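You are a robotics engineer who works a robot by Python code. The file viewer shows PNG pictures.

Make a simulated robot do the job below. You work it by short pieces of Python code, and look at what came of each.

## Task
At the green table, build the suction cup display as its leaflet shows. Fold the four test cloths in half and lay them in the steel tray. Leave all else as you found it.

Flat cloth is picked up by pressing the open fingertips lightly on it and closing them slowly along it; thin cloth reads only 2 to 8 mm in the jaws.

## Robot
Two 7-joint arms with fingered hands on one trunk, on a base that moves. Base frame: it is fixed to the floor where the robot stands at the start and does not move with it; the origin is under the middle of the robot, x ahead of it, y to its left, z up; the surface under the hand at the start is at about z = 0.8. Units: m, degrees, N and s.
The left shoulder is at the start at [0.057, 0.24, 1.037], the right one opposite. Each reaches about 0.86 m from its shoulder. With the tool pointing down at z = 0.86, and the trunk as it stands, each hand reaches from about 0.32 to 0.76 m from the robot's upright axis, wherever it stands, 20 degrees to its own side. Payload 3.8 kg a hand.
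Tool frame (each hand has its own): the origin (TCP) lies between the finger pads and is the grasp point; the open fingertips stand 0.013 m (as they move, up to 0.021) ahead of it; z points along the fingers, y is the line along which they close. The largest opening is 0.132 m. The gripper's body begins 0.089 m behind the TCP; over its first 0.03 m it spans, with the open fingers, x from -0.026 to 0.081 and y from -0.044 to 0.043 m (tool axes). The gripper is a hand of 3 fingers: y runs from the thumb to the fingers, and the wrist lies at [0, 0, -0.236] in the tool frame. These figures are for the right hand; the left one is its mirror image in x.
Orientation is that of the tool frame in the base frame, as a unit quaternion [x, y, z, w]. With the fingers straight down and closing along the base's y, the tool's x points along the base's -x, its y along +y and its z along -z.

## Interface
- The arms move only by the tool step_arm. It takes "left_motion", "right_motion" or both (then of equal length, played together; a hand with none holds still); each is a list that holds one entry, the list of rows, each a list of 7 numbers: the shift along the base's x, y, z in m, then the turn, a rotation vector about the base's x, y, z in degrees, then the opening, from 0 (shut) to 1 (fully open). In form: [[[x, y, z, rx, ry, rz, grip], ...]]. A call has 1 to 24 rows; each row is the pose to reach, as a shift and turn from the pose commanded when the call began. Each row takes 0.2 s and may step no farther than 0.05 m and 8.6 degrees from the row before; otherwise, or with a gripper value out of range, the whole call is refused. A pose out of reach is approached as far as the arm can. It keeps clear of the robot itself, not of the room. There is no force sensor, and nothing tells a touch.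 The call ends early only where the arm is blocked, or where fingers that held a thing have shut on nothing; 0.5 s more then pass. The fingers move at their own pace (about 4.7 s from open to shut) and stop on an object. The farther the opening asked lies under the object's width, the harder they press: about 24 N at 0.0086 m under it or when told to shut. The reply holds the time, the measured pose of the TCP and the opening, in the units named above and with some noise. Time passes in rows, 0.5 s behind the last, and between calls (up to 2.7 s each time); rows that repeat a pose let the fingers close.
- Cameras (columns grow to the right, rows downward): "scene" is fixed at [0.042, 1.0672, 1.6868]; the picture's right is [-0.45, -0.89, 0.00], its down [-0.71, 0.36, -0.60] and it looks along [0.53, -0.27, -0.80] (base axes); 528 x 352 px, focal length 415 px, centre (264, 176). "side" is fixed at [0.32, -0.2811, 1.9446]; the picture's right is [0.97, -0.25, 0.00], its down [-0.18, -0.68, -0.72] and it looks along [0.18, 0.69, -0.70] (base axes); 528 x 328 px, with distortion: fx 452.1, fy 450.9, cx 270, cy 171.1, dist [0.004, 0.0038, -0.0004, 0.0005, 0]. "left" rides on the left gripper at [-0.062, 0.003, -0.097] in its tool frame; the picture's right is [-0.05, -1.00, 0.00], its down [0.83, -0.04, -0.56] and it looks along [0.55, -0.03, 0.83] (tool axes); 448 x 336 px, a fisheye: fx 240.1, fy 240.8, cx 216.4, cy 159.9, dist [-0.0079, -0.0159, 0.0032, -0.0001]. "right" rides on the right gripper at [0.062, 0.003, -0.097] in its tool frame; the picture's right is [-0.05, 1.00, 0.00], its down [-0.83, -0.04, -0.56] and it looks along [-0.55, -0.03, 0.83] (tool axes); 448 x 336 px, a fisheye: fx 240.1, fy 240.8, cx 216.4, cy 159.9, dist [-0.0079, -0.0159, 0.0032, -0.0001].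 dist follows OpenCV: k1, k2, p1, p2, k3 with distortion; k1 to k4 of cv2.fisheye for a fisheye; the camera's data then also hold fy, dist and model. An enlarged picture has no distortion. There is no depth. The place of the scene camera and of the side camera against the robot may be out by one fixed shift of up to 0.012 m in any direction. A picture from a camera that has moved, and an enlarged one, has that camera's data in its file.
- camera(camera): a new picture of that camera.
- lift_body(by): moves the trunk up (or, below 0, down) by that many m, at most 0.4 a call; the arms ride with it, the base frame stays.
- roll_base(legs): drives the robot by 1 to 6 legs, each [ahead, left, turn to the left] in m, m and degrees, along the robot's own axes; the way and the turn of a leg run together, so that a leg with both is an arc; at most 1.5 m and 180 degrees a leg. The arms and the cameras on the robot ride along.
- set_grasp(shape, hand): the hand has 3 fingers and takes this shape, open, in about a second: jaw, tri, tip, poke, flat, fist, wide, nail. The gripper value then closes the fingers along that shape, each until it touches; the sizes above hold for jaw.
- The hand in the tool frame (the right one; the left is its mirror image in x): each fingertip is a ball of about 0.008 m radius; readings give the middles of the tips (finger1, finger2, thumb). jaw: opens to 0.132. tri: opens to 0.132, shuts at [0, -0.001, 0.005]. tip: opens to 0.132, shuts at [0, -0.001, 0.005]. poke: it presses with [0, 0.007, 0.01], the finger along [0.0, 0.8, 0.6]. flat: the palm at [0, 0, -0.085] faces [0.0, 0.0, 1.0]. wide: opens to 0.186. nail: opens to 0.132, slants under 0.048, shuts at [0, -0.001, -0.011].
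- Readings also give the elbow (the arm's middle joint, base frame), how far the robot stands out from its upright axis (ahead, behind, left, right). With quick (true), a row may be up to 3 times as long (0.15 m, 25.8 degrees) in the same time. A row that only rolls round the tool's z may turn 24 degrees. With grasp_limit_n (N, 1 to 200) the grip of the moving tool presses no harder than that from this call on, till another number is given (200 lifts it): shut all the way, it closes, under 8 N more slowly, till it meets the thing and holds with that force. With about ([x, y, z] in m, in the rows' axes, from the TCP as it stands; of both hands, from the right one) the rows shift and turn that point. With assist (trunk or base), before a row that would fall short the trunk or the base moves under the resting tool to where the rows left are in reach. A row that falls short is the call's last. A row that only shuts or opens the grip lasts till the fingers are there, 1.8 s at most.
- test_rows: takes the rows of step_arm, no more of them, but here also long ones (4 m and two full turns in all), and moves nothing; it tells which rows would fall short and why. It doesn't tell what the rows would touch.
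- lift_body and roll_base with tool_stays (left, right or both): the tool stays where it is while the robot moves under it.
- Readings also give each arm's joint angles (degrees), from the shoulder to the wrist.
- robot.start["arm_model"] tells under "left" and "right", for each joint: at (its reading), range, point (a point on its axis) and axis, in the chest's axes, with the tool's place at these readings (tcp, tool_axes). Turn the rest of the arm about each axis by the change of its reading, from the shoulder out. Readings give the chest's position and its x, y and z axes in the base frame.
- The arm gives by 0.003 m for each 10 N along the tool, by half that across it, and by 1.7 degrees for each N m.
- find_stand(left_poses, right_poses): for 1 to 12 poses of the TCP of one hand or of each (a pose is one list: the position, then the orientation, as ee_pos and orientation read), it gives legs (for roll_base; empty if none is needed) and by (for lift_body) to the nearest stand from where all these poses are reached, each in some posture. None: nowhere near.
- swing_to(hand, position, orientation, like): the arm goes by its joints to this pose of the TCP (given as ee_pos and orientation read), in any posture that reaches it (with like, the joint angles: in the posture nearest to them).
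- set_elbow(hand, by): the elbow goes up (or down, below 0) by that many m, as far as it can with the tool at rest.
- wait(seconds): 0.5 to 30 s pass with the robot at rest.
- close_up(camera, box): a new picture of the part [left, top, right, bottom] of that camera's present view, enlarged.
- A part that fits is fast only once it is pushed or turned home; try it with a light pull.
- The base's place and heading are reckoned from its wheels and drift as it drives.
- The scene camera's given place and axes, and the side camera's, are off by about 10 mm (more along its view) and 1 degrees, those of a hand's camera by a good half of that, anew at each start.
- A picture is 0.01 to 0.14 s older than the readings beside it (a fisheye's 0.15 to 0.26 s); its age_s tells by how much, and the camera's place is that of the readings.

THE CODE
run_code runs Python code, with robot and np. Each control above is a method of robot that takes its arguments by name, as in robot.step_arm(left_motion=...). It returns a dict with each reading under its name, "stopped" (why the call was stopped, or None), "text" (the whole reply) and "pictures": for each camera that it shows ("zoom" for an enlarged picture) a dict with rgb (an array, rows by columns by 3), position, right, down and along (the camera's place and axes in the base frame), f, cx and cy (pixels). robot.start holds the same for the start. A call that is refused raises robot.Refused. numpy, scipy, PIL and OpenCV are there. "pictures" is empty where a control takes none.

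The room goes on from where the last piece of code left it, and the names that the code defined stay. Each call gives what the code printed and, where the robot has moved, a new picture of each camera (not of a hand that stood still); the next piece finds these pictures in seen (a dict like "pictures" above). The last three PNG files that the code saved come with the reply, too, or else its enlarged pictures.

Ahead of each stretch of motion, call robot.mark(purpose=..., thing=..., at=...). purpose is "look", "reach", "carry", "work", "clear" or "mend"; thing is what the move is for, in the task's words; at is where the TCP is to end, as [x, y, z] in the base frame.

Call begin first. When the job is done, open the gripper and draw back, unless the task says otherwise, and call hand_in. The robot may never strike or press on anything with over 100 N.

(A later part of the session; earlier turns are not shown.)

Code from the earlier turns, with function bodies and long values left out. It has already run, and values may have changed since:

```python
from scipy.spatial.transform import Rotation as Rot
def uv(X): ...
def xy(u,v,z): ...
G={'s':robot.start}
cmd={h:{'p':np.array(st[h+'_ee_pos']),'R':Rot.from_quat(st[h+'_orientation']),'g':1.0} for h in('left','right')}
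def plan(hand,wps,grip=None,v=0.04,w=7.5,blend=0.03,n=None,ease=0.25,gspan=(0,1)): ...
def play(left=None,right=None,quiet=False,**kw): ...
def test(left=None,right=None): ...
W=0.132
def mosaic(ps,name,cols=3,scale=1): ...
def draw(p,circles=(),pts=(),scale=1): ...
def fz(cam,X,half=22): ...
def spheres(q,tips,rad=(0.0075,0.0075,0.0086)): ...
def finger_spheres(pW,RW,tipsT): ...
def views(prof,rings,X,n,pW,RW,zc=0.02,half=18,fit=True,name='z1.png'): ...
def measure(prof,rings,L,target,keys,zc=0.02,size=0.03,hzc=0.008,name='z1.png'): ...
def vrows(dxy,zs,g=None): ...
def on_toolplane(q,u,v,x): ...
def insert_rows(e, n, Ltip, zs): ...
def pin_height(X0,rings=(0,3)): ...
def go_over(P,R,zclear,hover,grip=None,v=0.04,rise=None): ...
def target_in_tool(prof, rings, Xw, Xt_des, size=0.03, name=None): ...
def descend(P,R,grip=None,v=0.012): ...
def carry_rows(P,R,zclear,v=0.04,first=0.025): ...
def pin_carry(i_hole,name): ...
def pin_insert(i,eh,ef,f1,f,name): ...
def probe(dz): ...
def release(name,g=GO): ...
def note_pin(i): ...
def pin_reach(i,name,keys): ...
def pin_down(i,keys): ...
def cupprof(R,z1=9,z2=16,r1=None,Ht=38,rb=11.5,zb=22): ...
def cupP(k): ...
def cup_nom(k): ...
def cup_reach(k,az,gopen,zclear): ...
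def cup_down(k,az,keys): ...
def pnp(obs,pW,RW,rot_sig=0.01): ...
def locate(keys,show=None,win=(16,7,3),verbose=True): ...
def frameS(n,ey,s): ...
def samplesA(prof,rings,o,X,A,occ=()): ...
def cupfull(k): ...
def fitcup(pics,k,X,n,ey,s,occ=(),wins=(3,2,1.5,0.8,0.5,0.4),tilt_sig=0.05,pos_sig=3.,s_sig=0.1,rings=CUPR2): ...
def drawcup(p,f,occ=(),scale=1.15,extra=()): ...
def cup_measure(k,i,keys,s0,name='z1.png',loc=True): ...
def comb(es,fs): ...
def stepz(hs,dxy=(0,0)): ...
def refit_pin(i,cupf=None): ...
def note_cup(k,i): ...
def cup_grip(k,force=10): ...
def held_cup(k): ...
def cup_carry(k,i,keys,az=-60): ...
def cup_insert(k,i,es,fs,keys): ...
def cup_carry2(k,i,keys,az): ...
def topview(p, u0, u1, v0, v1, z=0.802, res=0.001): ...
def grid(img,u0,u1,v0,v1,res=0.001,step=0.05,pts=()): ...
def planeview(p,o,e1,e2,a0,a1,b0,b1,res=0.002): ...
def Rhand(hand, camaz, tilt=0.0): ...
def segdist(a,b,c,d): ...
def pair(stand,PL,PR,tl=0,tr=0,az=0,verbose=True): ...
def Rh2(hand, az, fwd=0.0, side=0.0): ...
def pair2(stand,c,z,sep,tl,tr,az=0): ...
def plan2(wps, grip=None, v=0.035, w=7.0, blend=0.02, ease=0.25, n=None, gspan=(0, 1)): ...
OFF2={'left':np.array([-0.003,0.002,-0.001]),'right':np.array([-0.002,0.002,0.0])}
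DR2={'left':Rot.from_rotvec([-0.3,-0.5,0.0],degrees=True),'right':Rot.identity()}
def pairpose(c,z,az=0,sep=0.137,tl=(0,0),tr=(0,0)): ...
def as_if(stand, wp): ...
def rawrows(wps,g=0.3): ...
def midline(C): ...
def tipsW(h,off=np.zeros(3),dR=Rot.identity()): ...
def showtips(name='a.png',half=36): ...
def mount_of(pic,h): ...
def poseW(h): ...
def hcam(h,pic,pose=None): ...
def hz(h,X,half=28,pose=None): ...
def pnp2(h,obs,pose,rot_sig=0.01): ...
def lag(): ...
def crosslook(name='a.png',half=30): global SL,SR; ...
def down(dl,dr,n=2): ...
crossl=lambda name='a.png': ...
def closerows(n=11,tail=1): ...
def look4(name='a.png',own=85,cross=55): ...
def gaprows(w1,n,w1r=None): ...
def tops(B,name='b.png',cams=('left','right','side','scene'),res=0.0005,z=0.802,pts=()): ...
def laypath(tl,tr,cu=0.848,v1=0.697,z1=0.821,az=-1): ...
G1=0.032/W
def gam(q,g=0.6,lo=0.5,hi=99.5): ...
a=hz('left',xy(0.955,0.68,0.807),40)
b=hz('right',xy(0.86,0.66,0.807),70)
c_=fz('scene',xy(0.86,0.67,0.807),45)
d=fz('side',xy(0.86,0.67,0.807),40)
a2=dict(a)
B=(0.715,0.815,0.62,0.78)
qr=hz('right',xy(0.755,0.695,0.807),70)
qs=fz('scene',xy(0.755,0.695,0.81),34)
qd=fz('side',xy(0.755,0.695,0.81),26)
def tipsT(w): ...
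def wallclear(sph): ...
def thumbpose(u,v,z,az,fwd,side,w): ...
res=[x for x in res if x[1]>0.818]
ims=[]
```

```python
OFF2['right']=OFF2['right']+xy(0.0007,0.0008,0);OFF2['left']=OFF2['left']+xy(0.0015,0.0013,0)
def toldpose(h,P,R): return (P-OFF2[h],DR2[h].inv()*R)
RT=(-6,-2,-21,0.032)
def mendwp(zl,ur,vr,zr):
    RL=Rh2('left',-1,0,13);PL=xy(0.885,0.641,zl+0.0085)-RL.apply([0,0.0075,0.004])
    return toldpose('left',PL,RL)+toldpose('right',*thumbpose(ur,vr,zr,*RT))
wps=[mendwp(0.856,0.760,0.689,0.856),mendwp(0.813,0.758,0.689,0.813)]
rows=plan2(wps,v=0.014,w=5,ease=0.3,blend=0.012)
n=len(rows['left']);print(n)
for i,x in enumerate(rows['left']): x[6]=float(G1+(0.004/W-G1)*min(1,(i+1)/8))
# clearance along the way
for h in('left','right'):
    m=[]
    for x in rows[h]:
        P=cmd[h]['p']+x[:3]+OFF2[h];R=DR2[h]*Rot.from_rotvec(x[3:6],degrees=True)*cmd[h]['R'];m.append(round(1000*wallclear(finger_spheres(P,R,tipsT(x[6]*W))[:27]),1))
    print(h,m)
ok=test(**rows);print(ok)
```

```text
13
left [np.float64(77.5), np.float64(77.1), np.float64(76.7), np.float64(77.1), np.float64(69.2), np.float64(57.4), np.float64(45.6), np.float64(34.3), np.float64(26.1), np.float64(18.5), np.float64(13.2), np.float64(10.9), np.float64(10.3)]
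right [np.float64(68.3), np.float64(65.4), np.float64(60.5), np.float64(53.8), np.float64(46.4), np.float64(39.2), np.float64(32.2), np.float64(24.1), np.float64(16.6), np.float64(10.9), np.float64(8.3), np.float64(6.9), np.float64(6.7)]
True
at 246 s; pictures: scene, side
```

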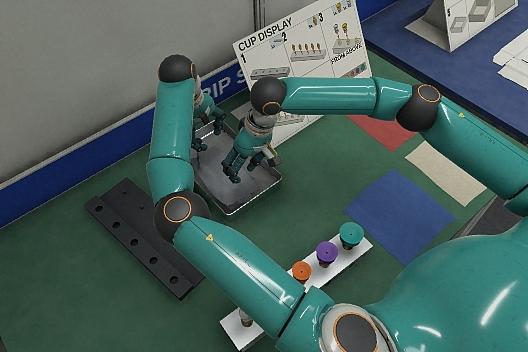

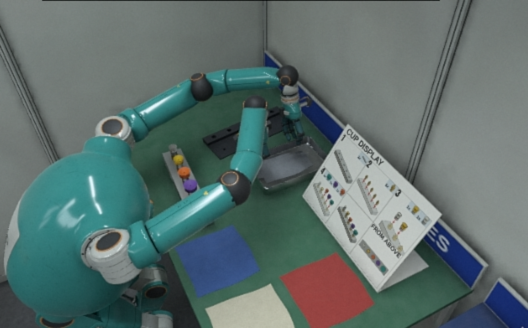

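```python
robot.mark(purpose='mend',thing='grey test cloth (even up the fold)',at=[float(x) for x in wps[-1][2]])
r=play(**rows);lag()
def mendlook():
    T=tipsW('right',OFF2['right'],DR2['right']);TLf=tipsW('left',OFF2['left'],DR2['left'])
    a=hz('right',T[2],80);b=hz('left',T[2],45);c_=fz('scene',T[2],30);d=fz('side',T[2],24);e=hz('right',TLf[0],50);f=hz('left',TLf[0],90)
    mosaic([a,b,draw(c_,spheres(c_,T)),draw(d,spheres(d,T)),e,f],'a.png',3,1.1)
mendlook()
```

```text
t 248.8 stopped None | left p [0.7168 0.8196 0.8287] (cmd [0.7168 0.8201 0.8282]) z-axis [ 0.041 -0.211 -0.977] w 0.0046 q [112  50 -68  58 -83  85 -45] elbow(uv) [0.66 0.88 1.04] | right p [0.584  0.863  0.8375] (cmd [0.584  0.8633 0.8375]) z-axis [-0.076  0.348 -0.934] w 0.0316 q [121  12 -67  51  97 -79 -35] elbow(uv) [0.55 0.41 1.04] | base [0.0401, 0.6576, -0.1] chest [0.0892, 0.6596, 1.0349]
left lag mm [-0.1  -0.5   0.52] tips [[-12.8, 9.9, 5.3], [12.6, 10.1, 4.6], [0.3, -11.5, 3.7]] w 0.0046
right lag mm [-0.09 -0.32  0.01] tips [[11.8, 24.2, 5.1], [-11.7, 24.2, 4.9], [-0.5, -24.7, 3.9]] w 0.0316
at 249 s; pictures: scene, right, left, side, a.png
```

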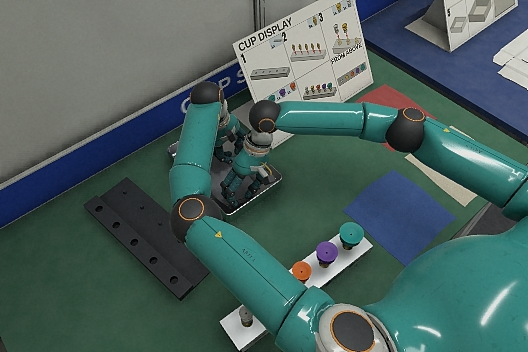

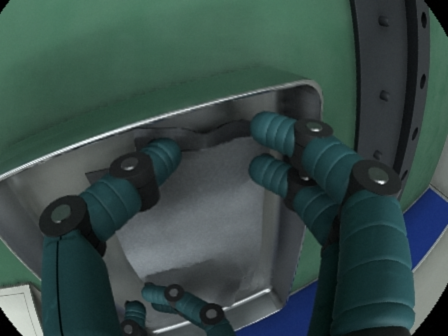

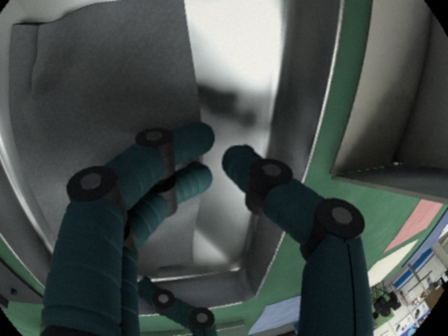

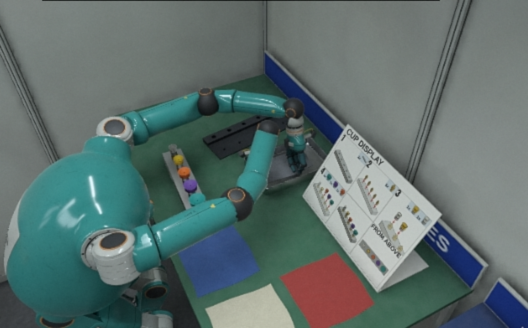

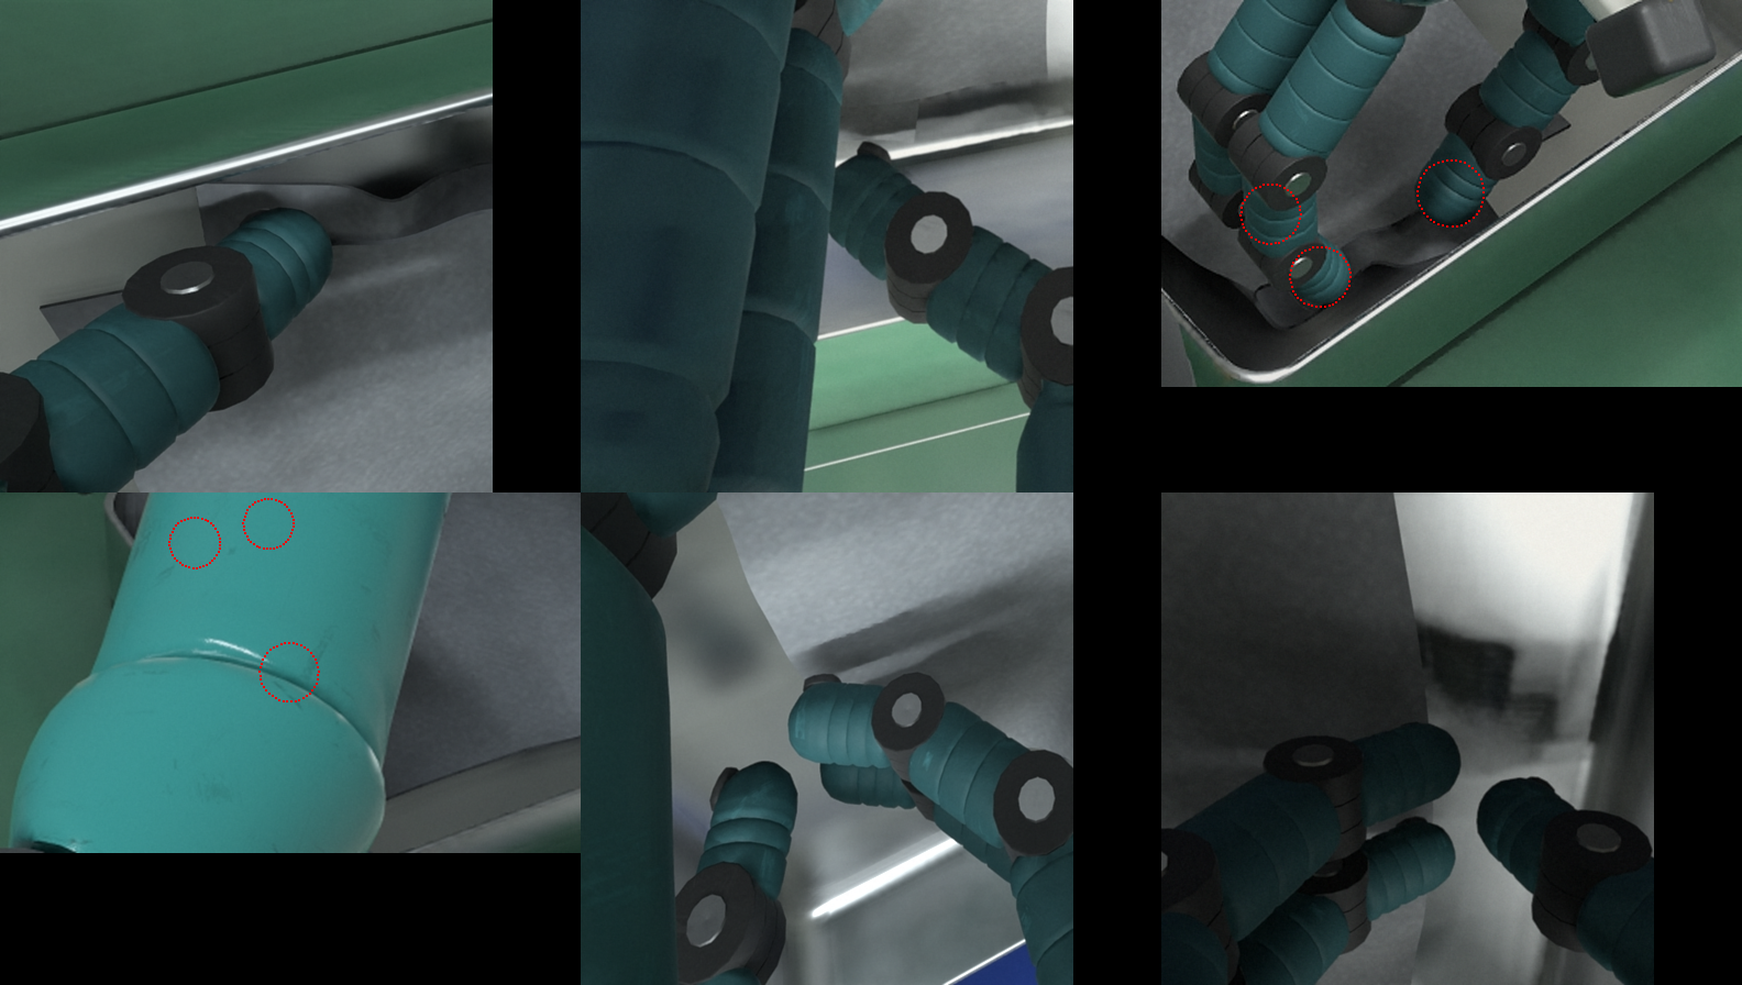

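```python
rows=rawrows([mendwp(0.8085,0.758,0.689,0.8085),mendwp(0.806,0.758,0.689,0.806),mendwp(0.805,0.758,0.689,0.805)],g=G1)
for x in rows['left']: x[6]=cmd['left']['g']
r=play(**rows);lag();mendlook()
```

```text
t 249.5 stopped None | left p [0.7166 0.8197 0.8207] (cmd [0.7168 0.8201 0.8202]) z-axis [ 0.041 -0.211 -0.977] w 0.0046 q [111  50 -68  58 -83  84 -45] elbow(uv) [0.66 0.88 1.04] | right p [0.5838 0.8629 0.8298] (cmd [0.584  0.8633 0.8295]) z-axis [-0.076  0.348 -0.934] w 0.0316 q [120  12 -68  51  96 -78 -35] elbow(uv) [0.55 0.41 1.03] | base [0.0401, 0.6576, -0.1] chest [0.0891, 0.6596, 1.0349]
left lag mm [-0.27 -0.35  0.52] tips [[-12.8, 9.9, 5.3], [12.6, 10.1, 4.6], [0.3, -11.5, 3.7]] w 0.0046
right lag mm [-0.31 -0.38  0.31] tips [[11.8, 24.2, 5.1], [-11.7, 24.2, 4.9], [-0.5, -24.7, 3.9]] w 0.0316
at 250 s; pictures: scene, right, left, side, a.png
```

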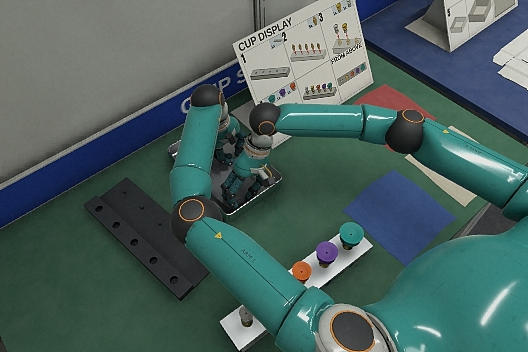

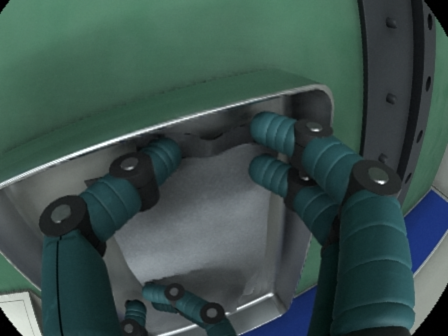

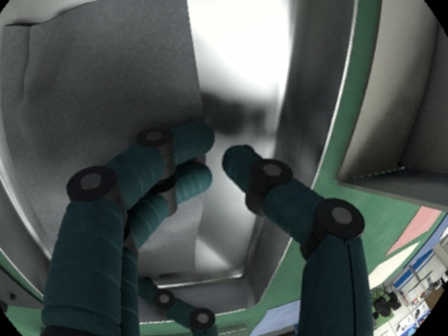

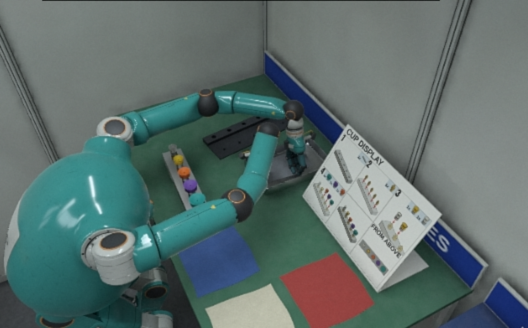

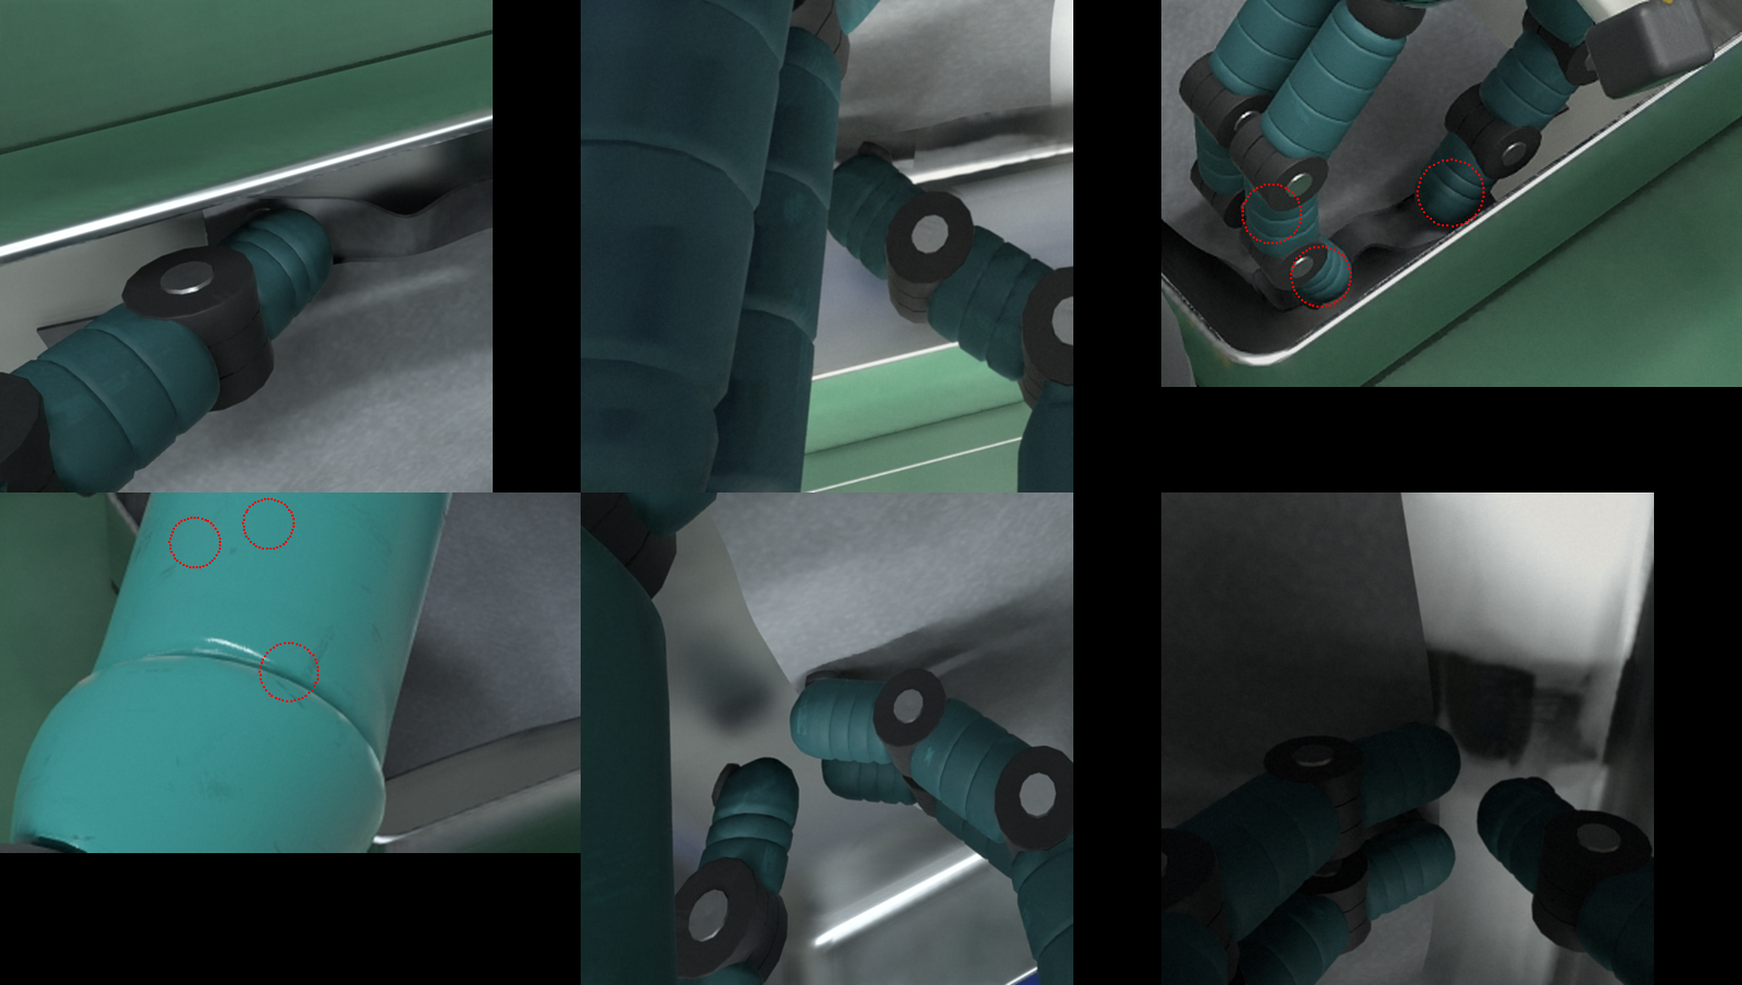

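```python
wl=[mendwp(0.8033,0.758,0.689,0.8033)]+[mendwp(0.8033,0.758+0.001*a,0.689-0.027*a,0.8033) for a in(0.05,0.2,0.4,0.6,0.8,0.95,1)]
rows=rawrows(wl,g=G1)
for x in rows['left']: x[6]=cmd['left']['g']
r=play(**rows);lag();mendlook()
```

```text
t 251.4 stopped None | left p [0.7163 0.8196 0.8199] (cmd [0.7168 0.8201 0.8185]) z-axis [ 0.043 -0.211 -0.976] w 0.0038 q [111  50 -68  58 -84  84 -45] elbow(uv) [0.66 0.88 1.04] | right p [0.5907 0.8374 0.8299] (cmd [0.5912 0.8373 0.8278]) z-axis [-0.08   0.353 -0.932] w 0.0316 q [119  17 -69  56  98 -78 -35] elbow(uv) [0.55 0.38 1.03] | base [0.0401, 0.6576, -0.1] chest [0.0886, 0.6596, 1.0354]
left lag mm [-0.58 -0.38  1.42] tips [[-11.3, 9.2, 4.8], [11.5, 9.1, 4.7], [0.3, -11.5, 3.7]] w 0.0038
right lag mm [-0.46  0.22  2.11] tips [[11.8, 24.2, 5.1], [-11.7, 24.2, 4.9], [-0.5, -24.7, 3.9]] w 0.0316
at 251 s; pictures: scene, right, side, a.png
```

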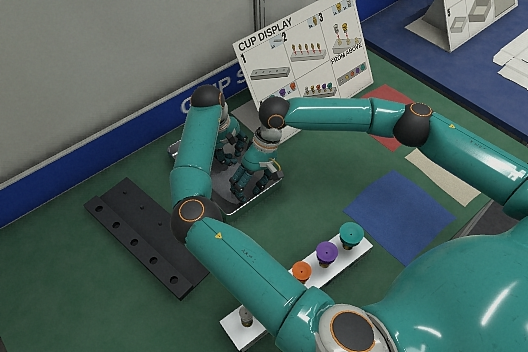

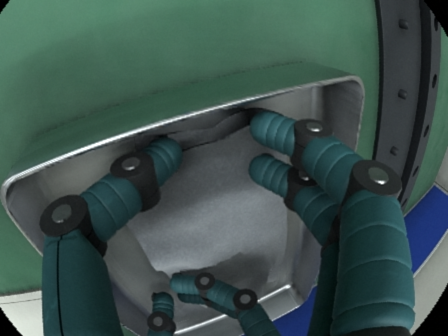

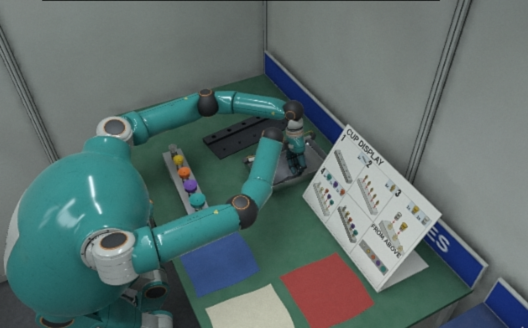

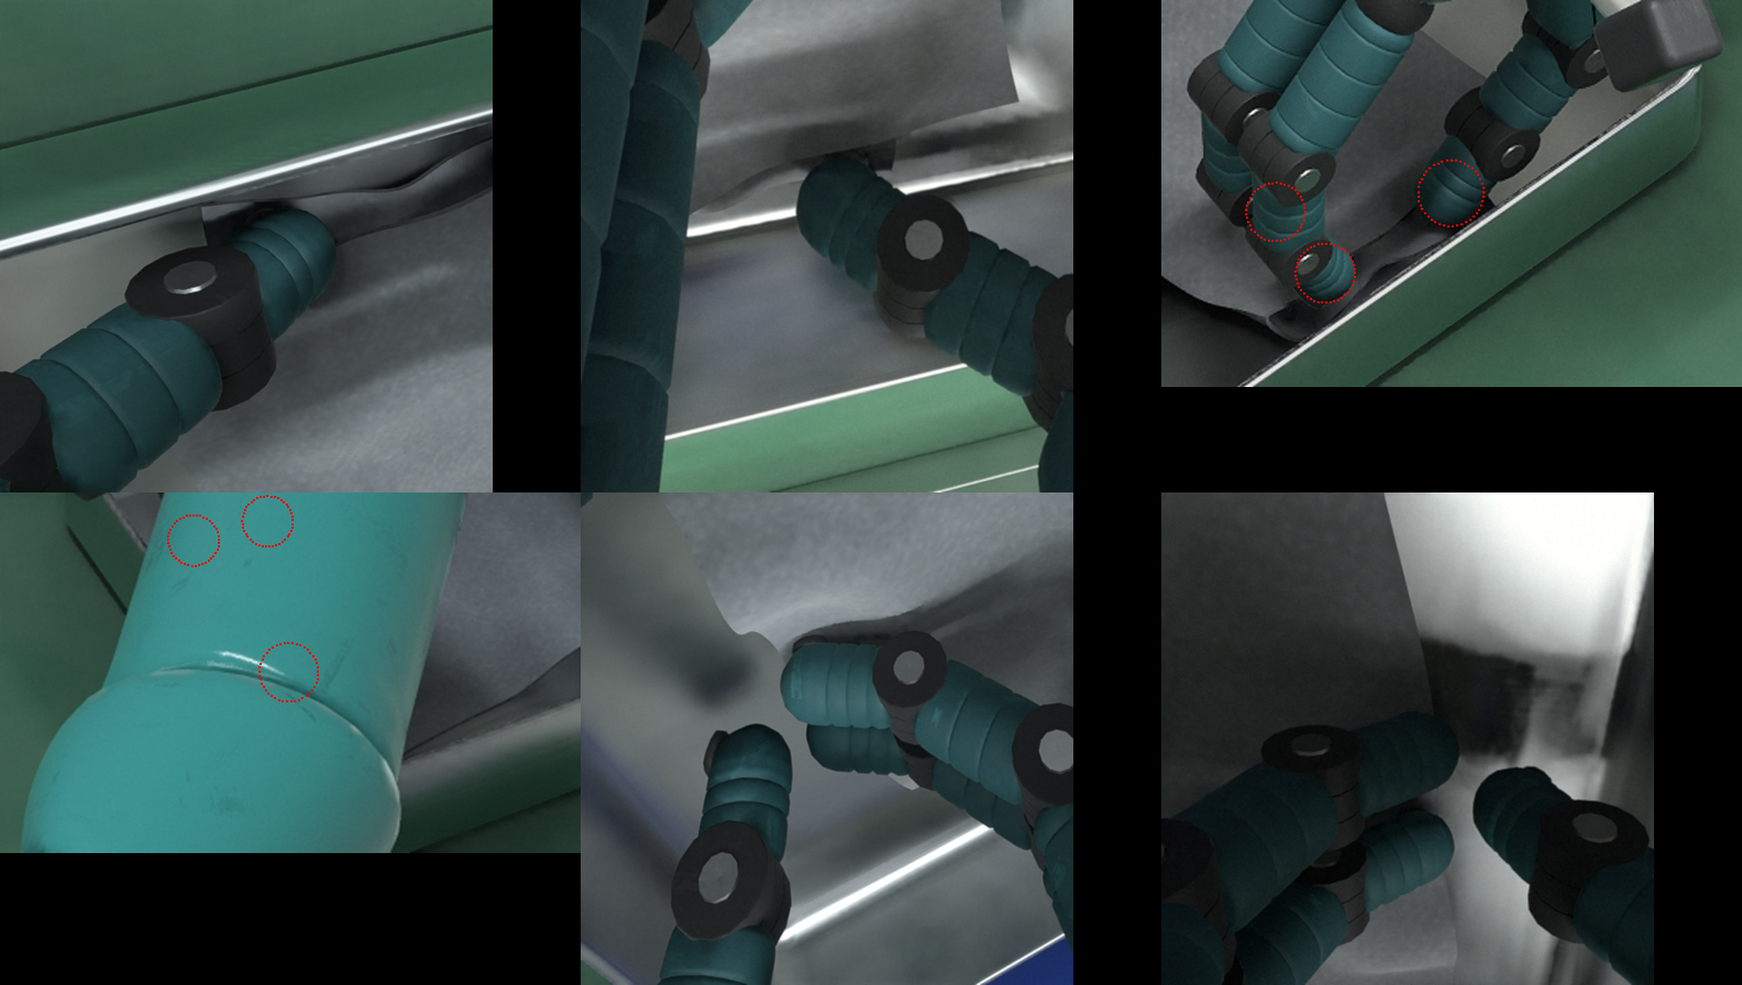

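```python
B=(0.72,0.90,0.59,0.77)
ql=hz('left',xy(0.78,0.66,0.807),70);qr=hz('right',xy(0.79,0.67,0.807),150);qs=fz('scene',xy(0.79,0.68,0.81),50)
mosaic([grid(topview(gam(q,0.8),*B,z=0.805,res=0.00035),*B,res=0.00035,step=0.02) for q in(ql,qr,qs)],'b.png',3,1)
mosaic([gam(hz('left',xy(0.765,0.645,0.807),35),0.8),gam(fz('scene',xy(0.76,0.69,0.81),26),0.7)],'a.png',2,1.5)
```

```text
at 251 s; pictures: b.png, a.png
```

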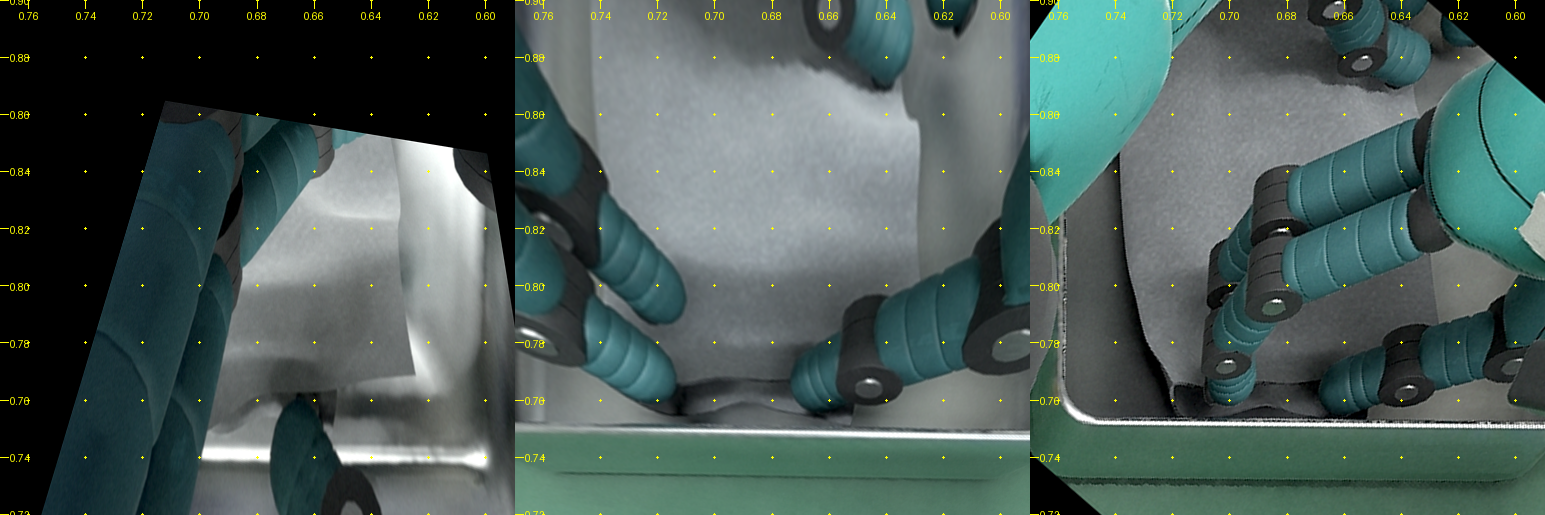

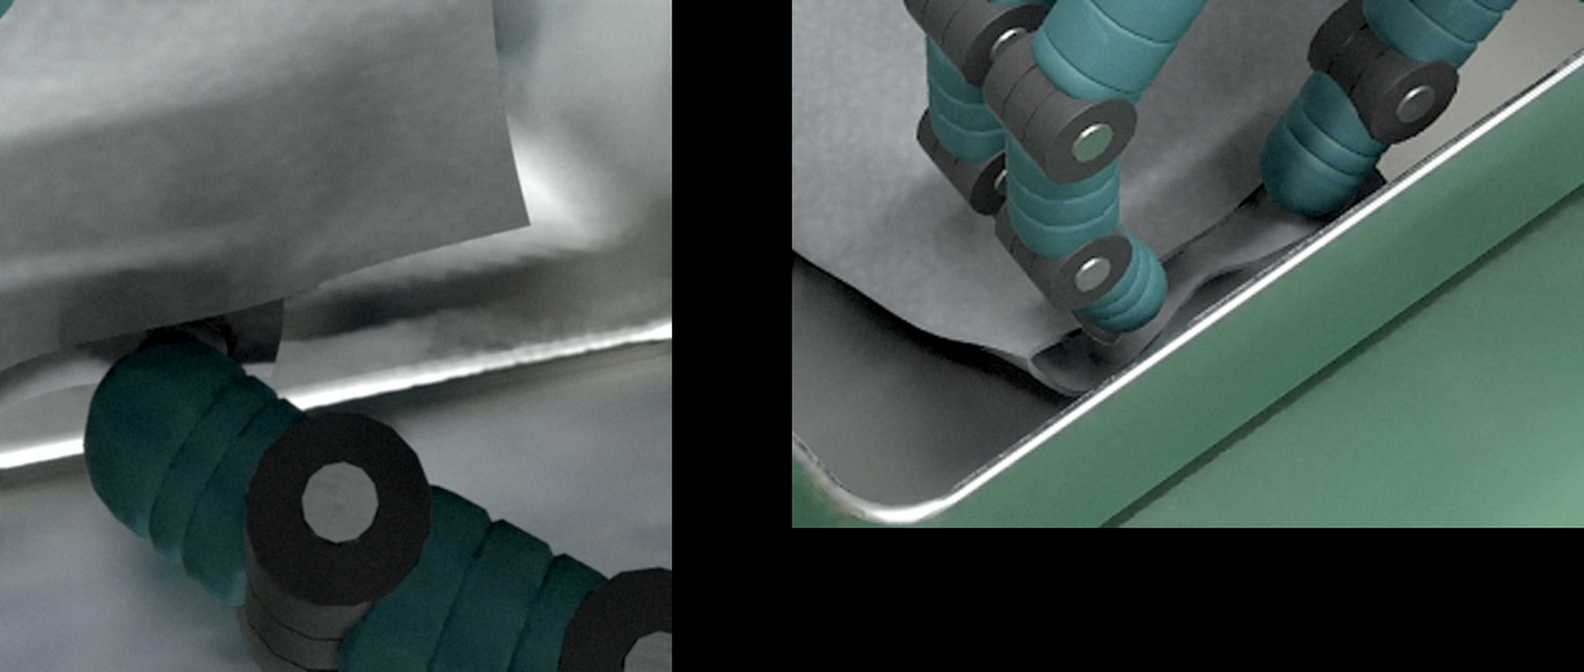

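```python
def spread(w,dz,zb,az=-9,fwd=-3,u=0.759,v=0.662):
    # thumb fixed; far fingertip's underside dz above the thumb's
    T=tipsT(w)
    def f(side):
        P,R=thumbpose(u,v,zb,az,fwd,side,w);return (P+R.apply(T[1]))[2]-0.0075-zb-dz
    from scipy.optimize import brentq
    side=brentq(f,-40,10);return thumbpose(u,v,zb,az,fwd,side,w),side
seq=[(0.028,0.0155,0.8033,-6.5,-2.2),(0.024,0.0135,0.8032,-7,-2.4),(0.020,0.011,0.803,-8,-2.7),(0.020,0.008,0.8027,-9,-3),(0.020,0.0055,0.8024,-9,-3),(0.020,0.004,0.8022,-9,-3)]
rows=[]
for w,dz,zb,a_,f_ in seq:
    (P,R),side=spread(w,dz,zb,a_,f_);p,Rt=toldpose('right',P,R)
    rows.append([float(x) for x in np.r_[p-cmd['right']['p'],(Rt*cmd['right']['R'].inv()).as_rotvec(degrees=True),w/W]])
    print(round(side,1),round(1000*wallclear(finger_spheres(P,R,tipsT(w))[:27]),1),[uv(P+R.apply(t)).round(4).tolist() for t in tipsT(w)[:2]],'wrist',uv(P+R.apply([0,0,-0.236])).round(3))
print(np.round(rows,4),test(right=rows))
pl,Rl=poseW('left');print('left wrist',uv(pl+Rl.apply([0,0,-0.236])).round(3),uv(G['s']['left_elbow']).round(3))
```

```text
-20.3 7.5 [[0.7522, 0.706, 0.8272], [0.7761, 0.7034, 0.8263]] wrist [0.761 0.6   1.045]
-19.5 7.5 [[0.7521, 0.7025, 0.8252], [0.776, 0.6998, 0.8242]] wrist [0.762 0.601 1.045]
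-17.7 7.4 [[0.7524, 0.6992, 0.8226], [0.7761, 0.6961, 0.8215]] wrist [0.763 0.606 1.046]
-13.1 7.9 [[0.7531, 0.7001, 0.8194], [0.7768, 0.6965, 0.8182]] wrist [0.766 0.625 1.049]
-9.2 8.4 [[0.7531, 0.7005, 0.8167], [0.7768, 0.6969, 0.8154]] wrist [0.768 0.641 1.051]
-6.9 8.6 [[0.7531, 0.7007, 0.815], [0.7767, 0.697, 0.8137]] wrist [0.77  0.65  1.051]
[[  0.0004  -0.0017  -0.001   -0.7093   0.1079  -0.4518   0.2121]
 [  0.0008  -0.0034  -0.002   -1.5547   0.2057  -0.9011   0.1818]
 [  0.0013  -0.0049  -0.0034  -3.335    0.3152  -1.8156   0.1515]
 [  0.0015  -0.0042  -0.0051  -7.954    0.1654  -2.6763   0.1515]
 [  0.0014  -0.0037  -0.0066 -11.8045  -0.2281  -2.6026   0.1515]
 [  0.0014  -0.0034  -0.0075 -14.0977  -0.4617  -2.5575   0.1515]] True
left wrist [0.884 0.687 1.049] [0.659 0.877 1.037]
at 251 s; pictures: scene, side
```

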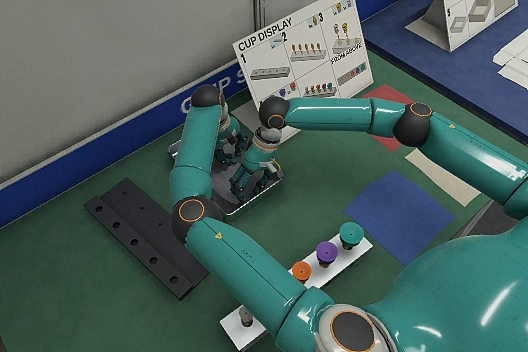

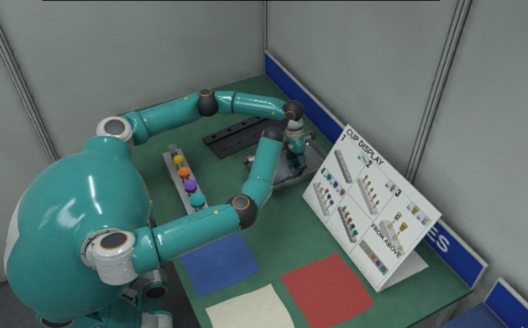

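```python
RLh=Rh2('left',-1,1,15)
pL,RLt=toldpose('left',xy(0.895,0.685,0.915),RLh)
rl=plan('left',[(cmd['left']['p']+[0,0,0.02],cmd['left']['R']),(pL,RLt)],n=6,ease=0.25,blend=0.01)
print(np.round(rl,3),test(left=rl,right=rows))
r=play(left=rl,right=rows);lag()
def mendlook2():
    T=tipsW('right',OFF2['right'],DR2['right'])
    a=hz('right',T.mean(0),110);b=hz('left',T.mean(0),45);c_=fz('scene',T.mean(0),34)
    mosaic([gam(a,0.8),gam(b,0.8),gam(c_,0.7)],'a.png',3,1.1)
    B=(0.72,0.98,0.59,0.77)
    ql=hz('left',xy(0.85,0.67,0.807),110);qs=fz('scene',xy(0.84,0.68,0.81),55);qd=fz('side',xy(0.85,0.68,0.81),45)
    mosaic([grid(topview(gam(q,0.8),*B,z=0.805,res=0.0004),*B,res=0.0004,step=0.02) for q in(ql,qs,qd)],'b.png',3,1)
mendlook2()
```

```text
[[-0.    -0.     0.008  0.     0.     0.     0.03 ]
 [-0.     0.007  0.03  -0.221 -0.177  0.015  0.03 ]
 [-0.001  0.02   0.051 -0.689 -0.552  0.047  0.03 ]
 [-0.001  0.034  0.072 -1.157 -0.927  0.079  0.03 ]
 [-0.002  0.047  0.091 -1.586 -1.27   0.108  0.03 ]
 [-0.002  0.051  0.098 -1.742 -1.395  0.118  0.03 ]] True
t 253.1 stopped None | left p [0.7146 0.871  0.9169] (cmd [0.715  0.8715 0.9161]) z-axis [ 0.059 -0.243 -0.968] w 0.0052 q [117  57 -65  56 -80  93 -50] elbow(uv) [0.65 0.9  1.08] | right p [0.5926 0.8339 0.8233] (cmd [0.5926 0.8339 0.8203]) z-axis [-0.06   0.114 -0.992] w 0.0197 q [125   6 -73  38  96 -88 -36] elbow(uv) [0.55 0.46 1.05] | base [0.0401, 0.6576, -0.1] chest [0.0887, 0.6596, 1.0354]
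left lag mm [-0.53 -0.38  0.8 ] tips [[-12.0, 10.0, 5.3], [12.2, 9.8, 4.9], [0.3, -11.5, 3.7]] w 0.0052
right lag mm [0.02 0.02 3.05] tips [[12.9, 16.3, 4.9], [-12.6, 18.1, 5.4], [-0.3, -18.0, 3.5]] w 0.0197
at 253 s; pictures: scene, right, left, side, a.png, b.png
```

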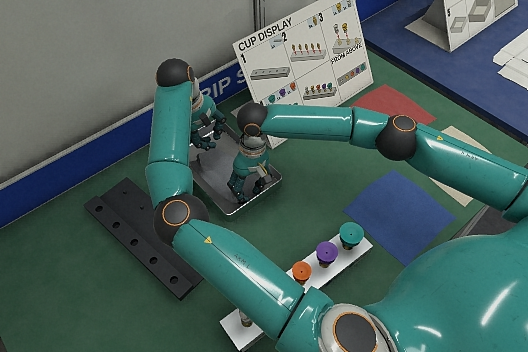

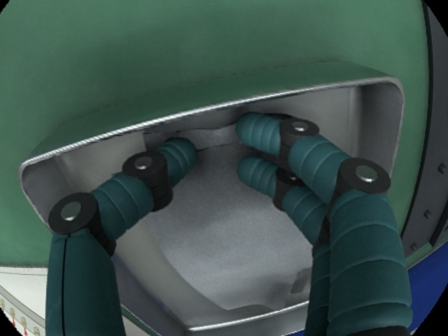

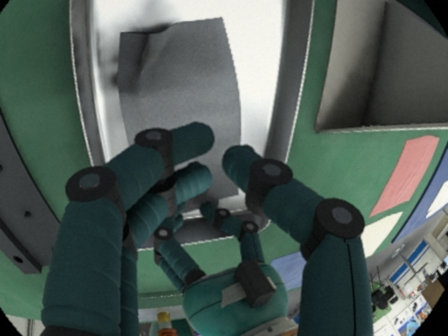

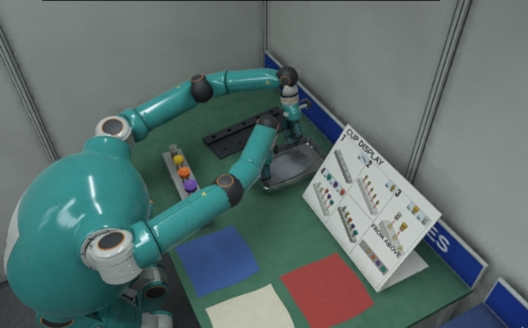

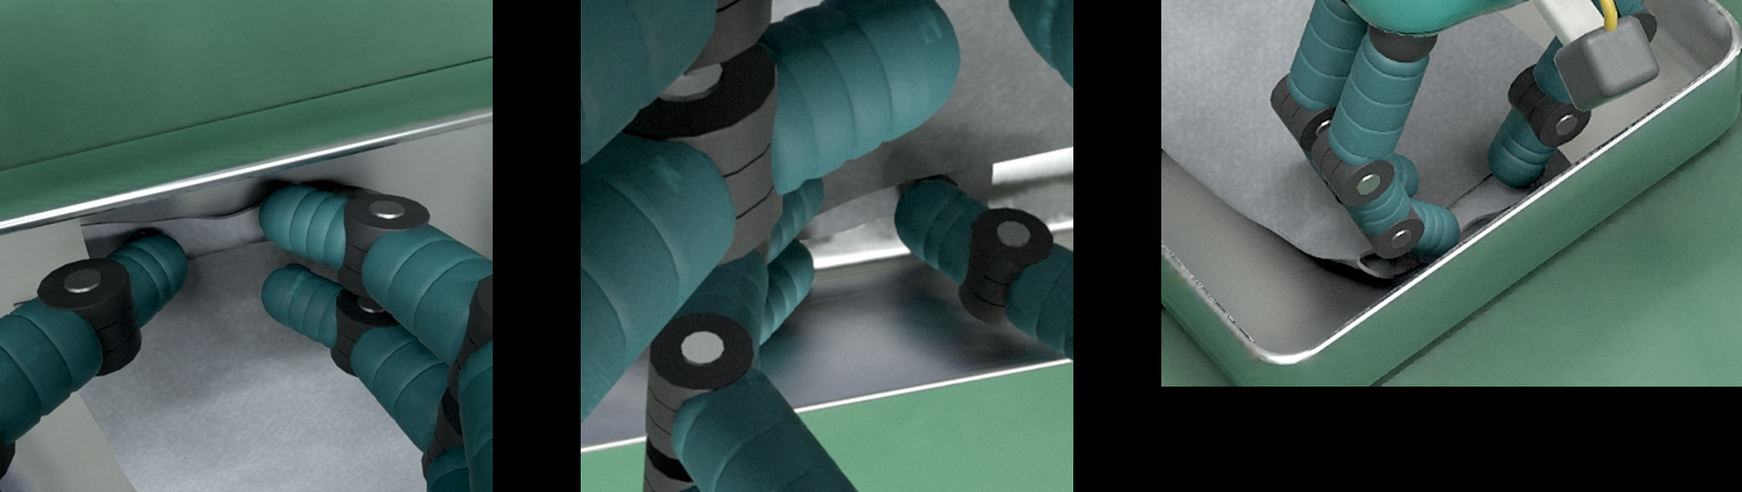

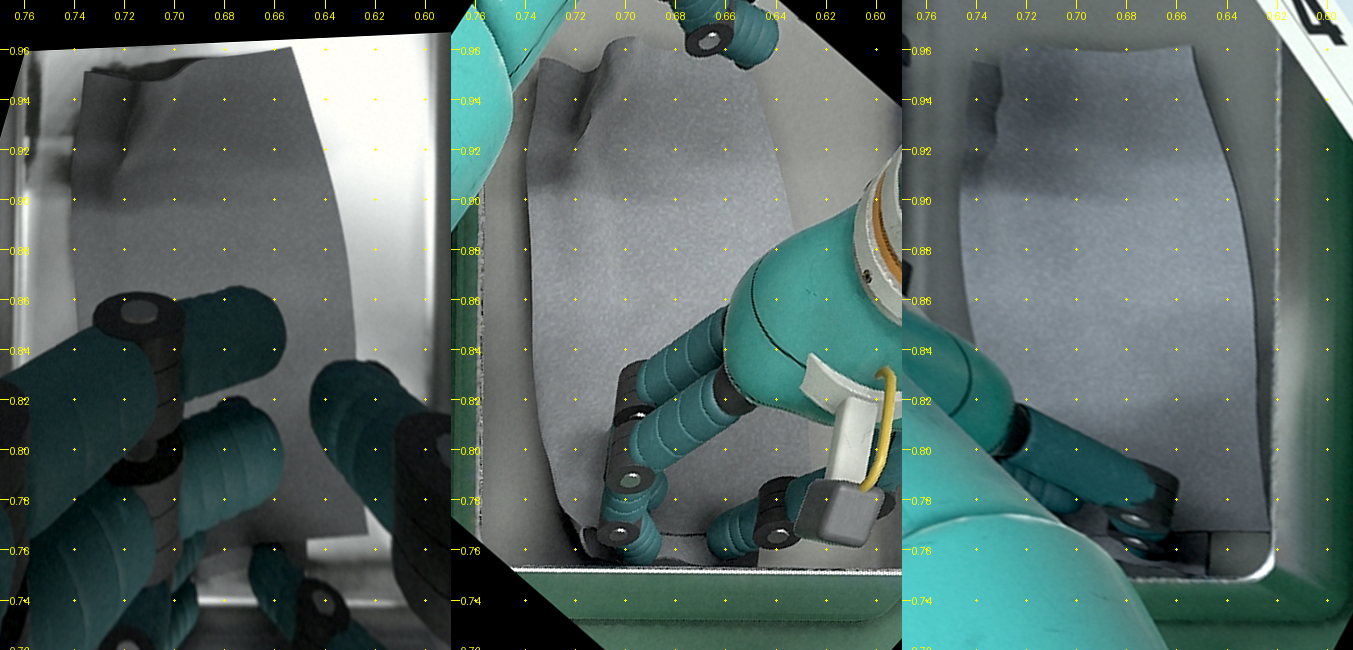

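```python
def spreadrows(seq):
    rows=[]
    for w,dz,zb,a_,f_ in seq:
        (P,R),side=spread(w,dz,zb,a_,f_);p,Rt=toldpose('right',P,R)
        rows.append([float(x) for x in np.r_[p-cmd['right']['p'],(Rt*cmd['right']['R'].inv()).as_rotvec(degrees=True),w/W]])
    print(round(side,1),round(1000*wallclear(finger_spheres(P,R,tipsT(w))[:27]),1),[uv(P+R.apply(t)).round(4).tolist() for t in tipsT(w)[:2]],'wrist',uv(P+R.apply([0,0,-0.236])).round(3))
    return rows
rows=spreadrows([(w,0.0035,0.8027,-9,-4) for w in(0.024,0.028,0.032,0.036,0.040,0.044)])
ok=test(right=rows)
if ok: r=play(right=rows);lag();mendlook2()
```

```text
-3.9 10.0 [[0.7569, 0.7245, 0.8154], [0.7805, 0.7208, 0.8137]] wrist [0.778 0.674 1.052]
t 254.9 stopped None | right p [0.5908 0.8453 0.8229] (cmd [0.5917 0.8461 0.8206]) z-axis [-0.074  0.059 -0.995] w 0.0455 q [129  -6 -74  14  96 -92 -46] elbow(uv) [0.52 0.52 1.05] | base [0.0401, 0.6576, -0.1] chest [0.0887, 0.6595, 1.0353]
left lag mm [-0.38 -0.62  0.4 ] tips [[-12.0, 10.0, 5.3], [12.2, 9.8, 4.9], [0.3, -11.5, 3.7]] w 0.0052
right lag mm [-1.11 -0.58  2.29] tips [[12.5, 26.3, 5.0], [-11.1, 27.0, 5.3], [-0.2, -34.5, 2.8]] w 0.0455
at 255 s; pictures: scene, right, side, a.png, b.png
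```

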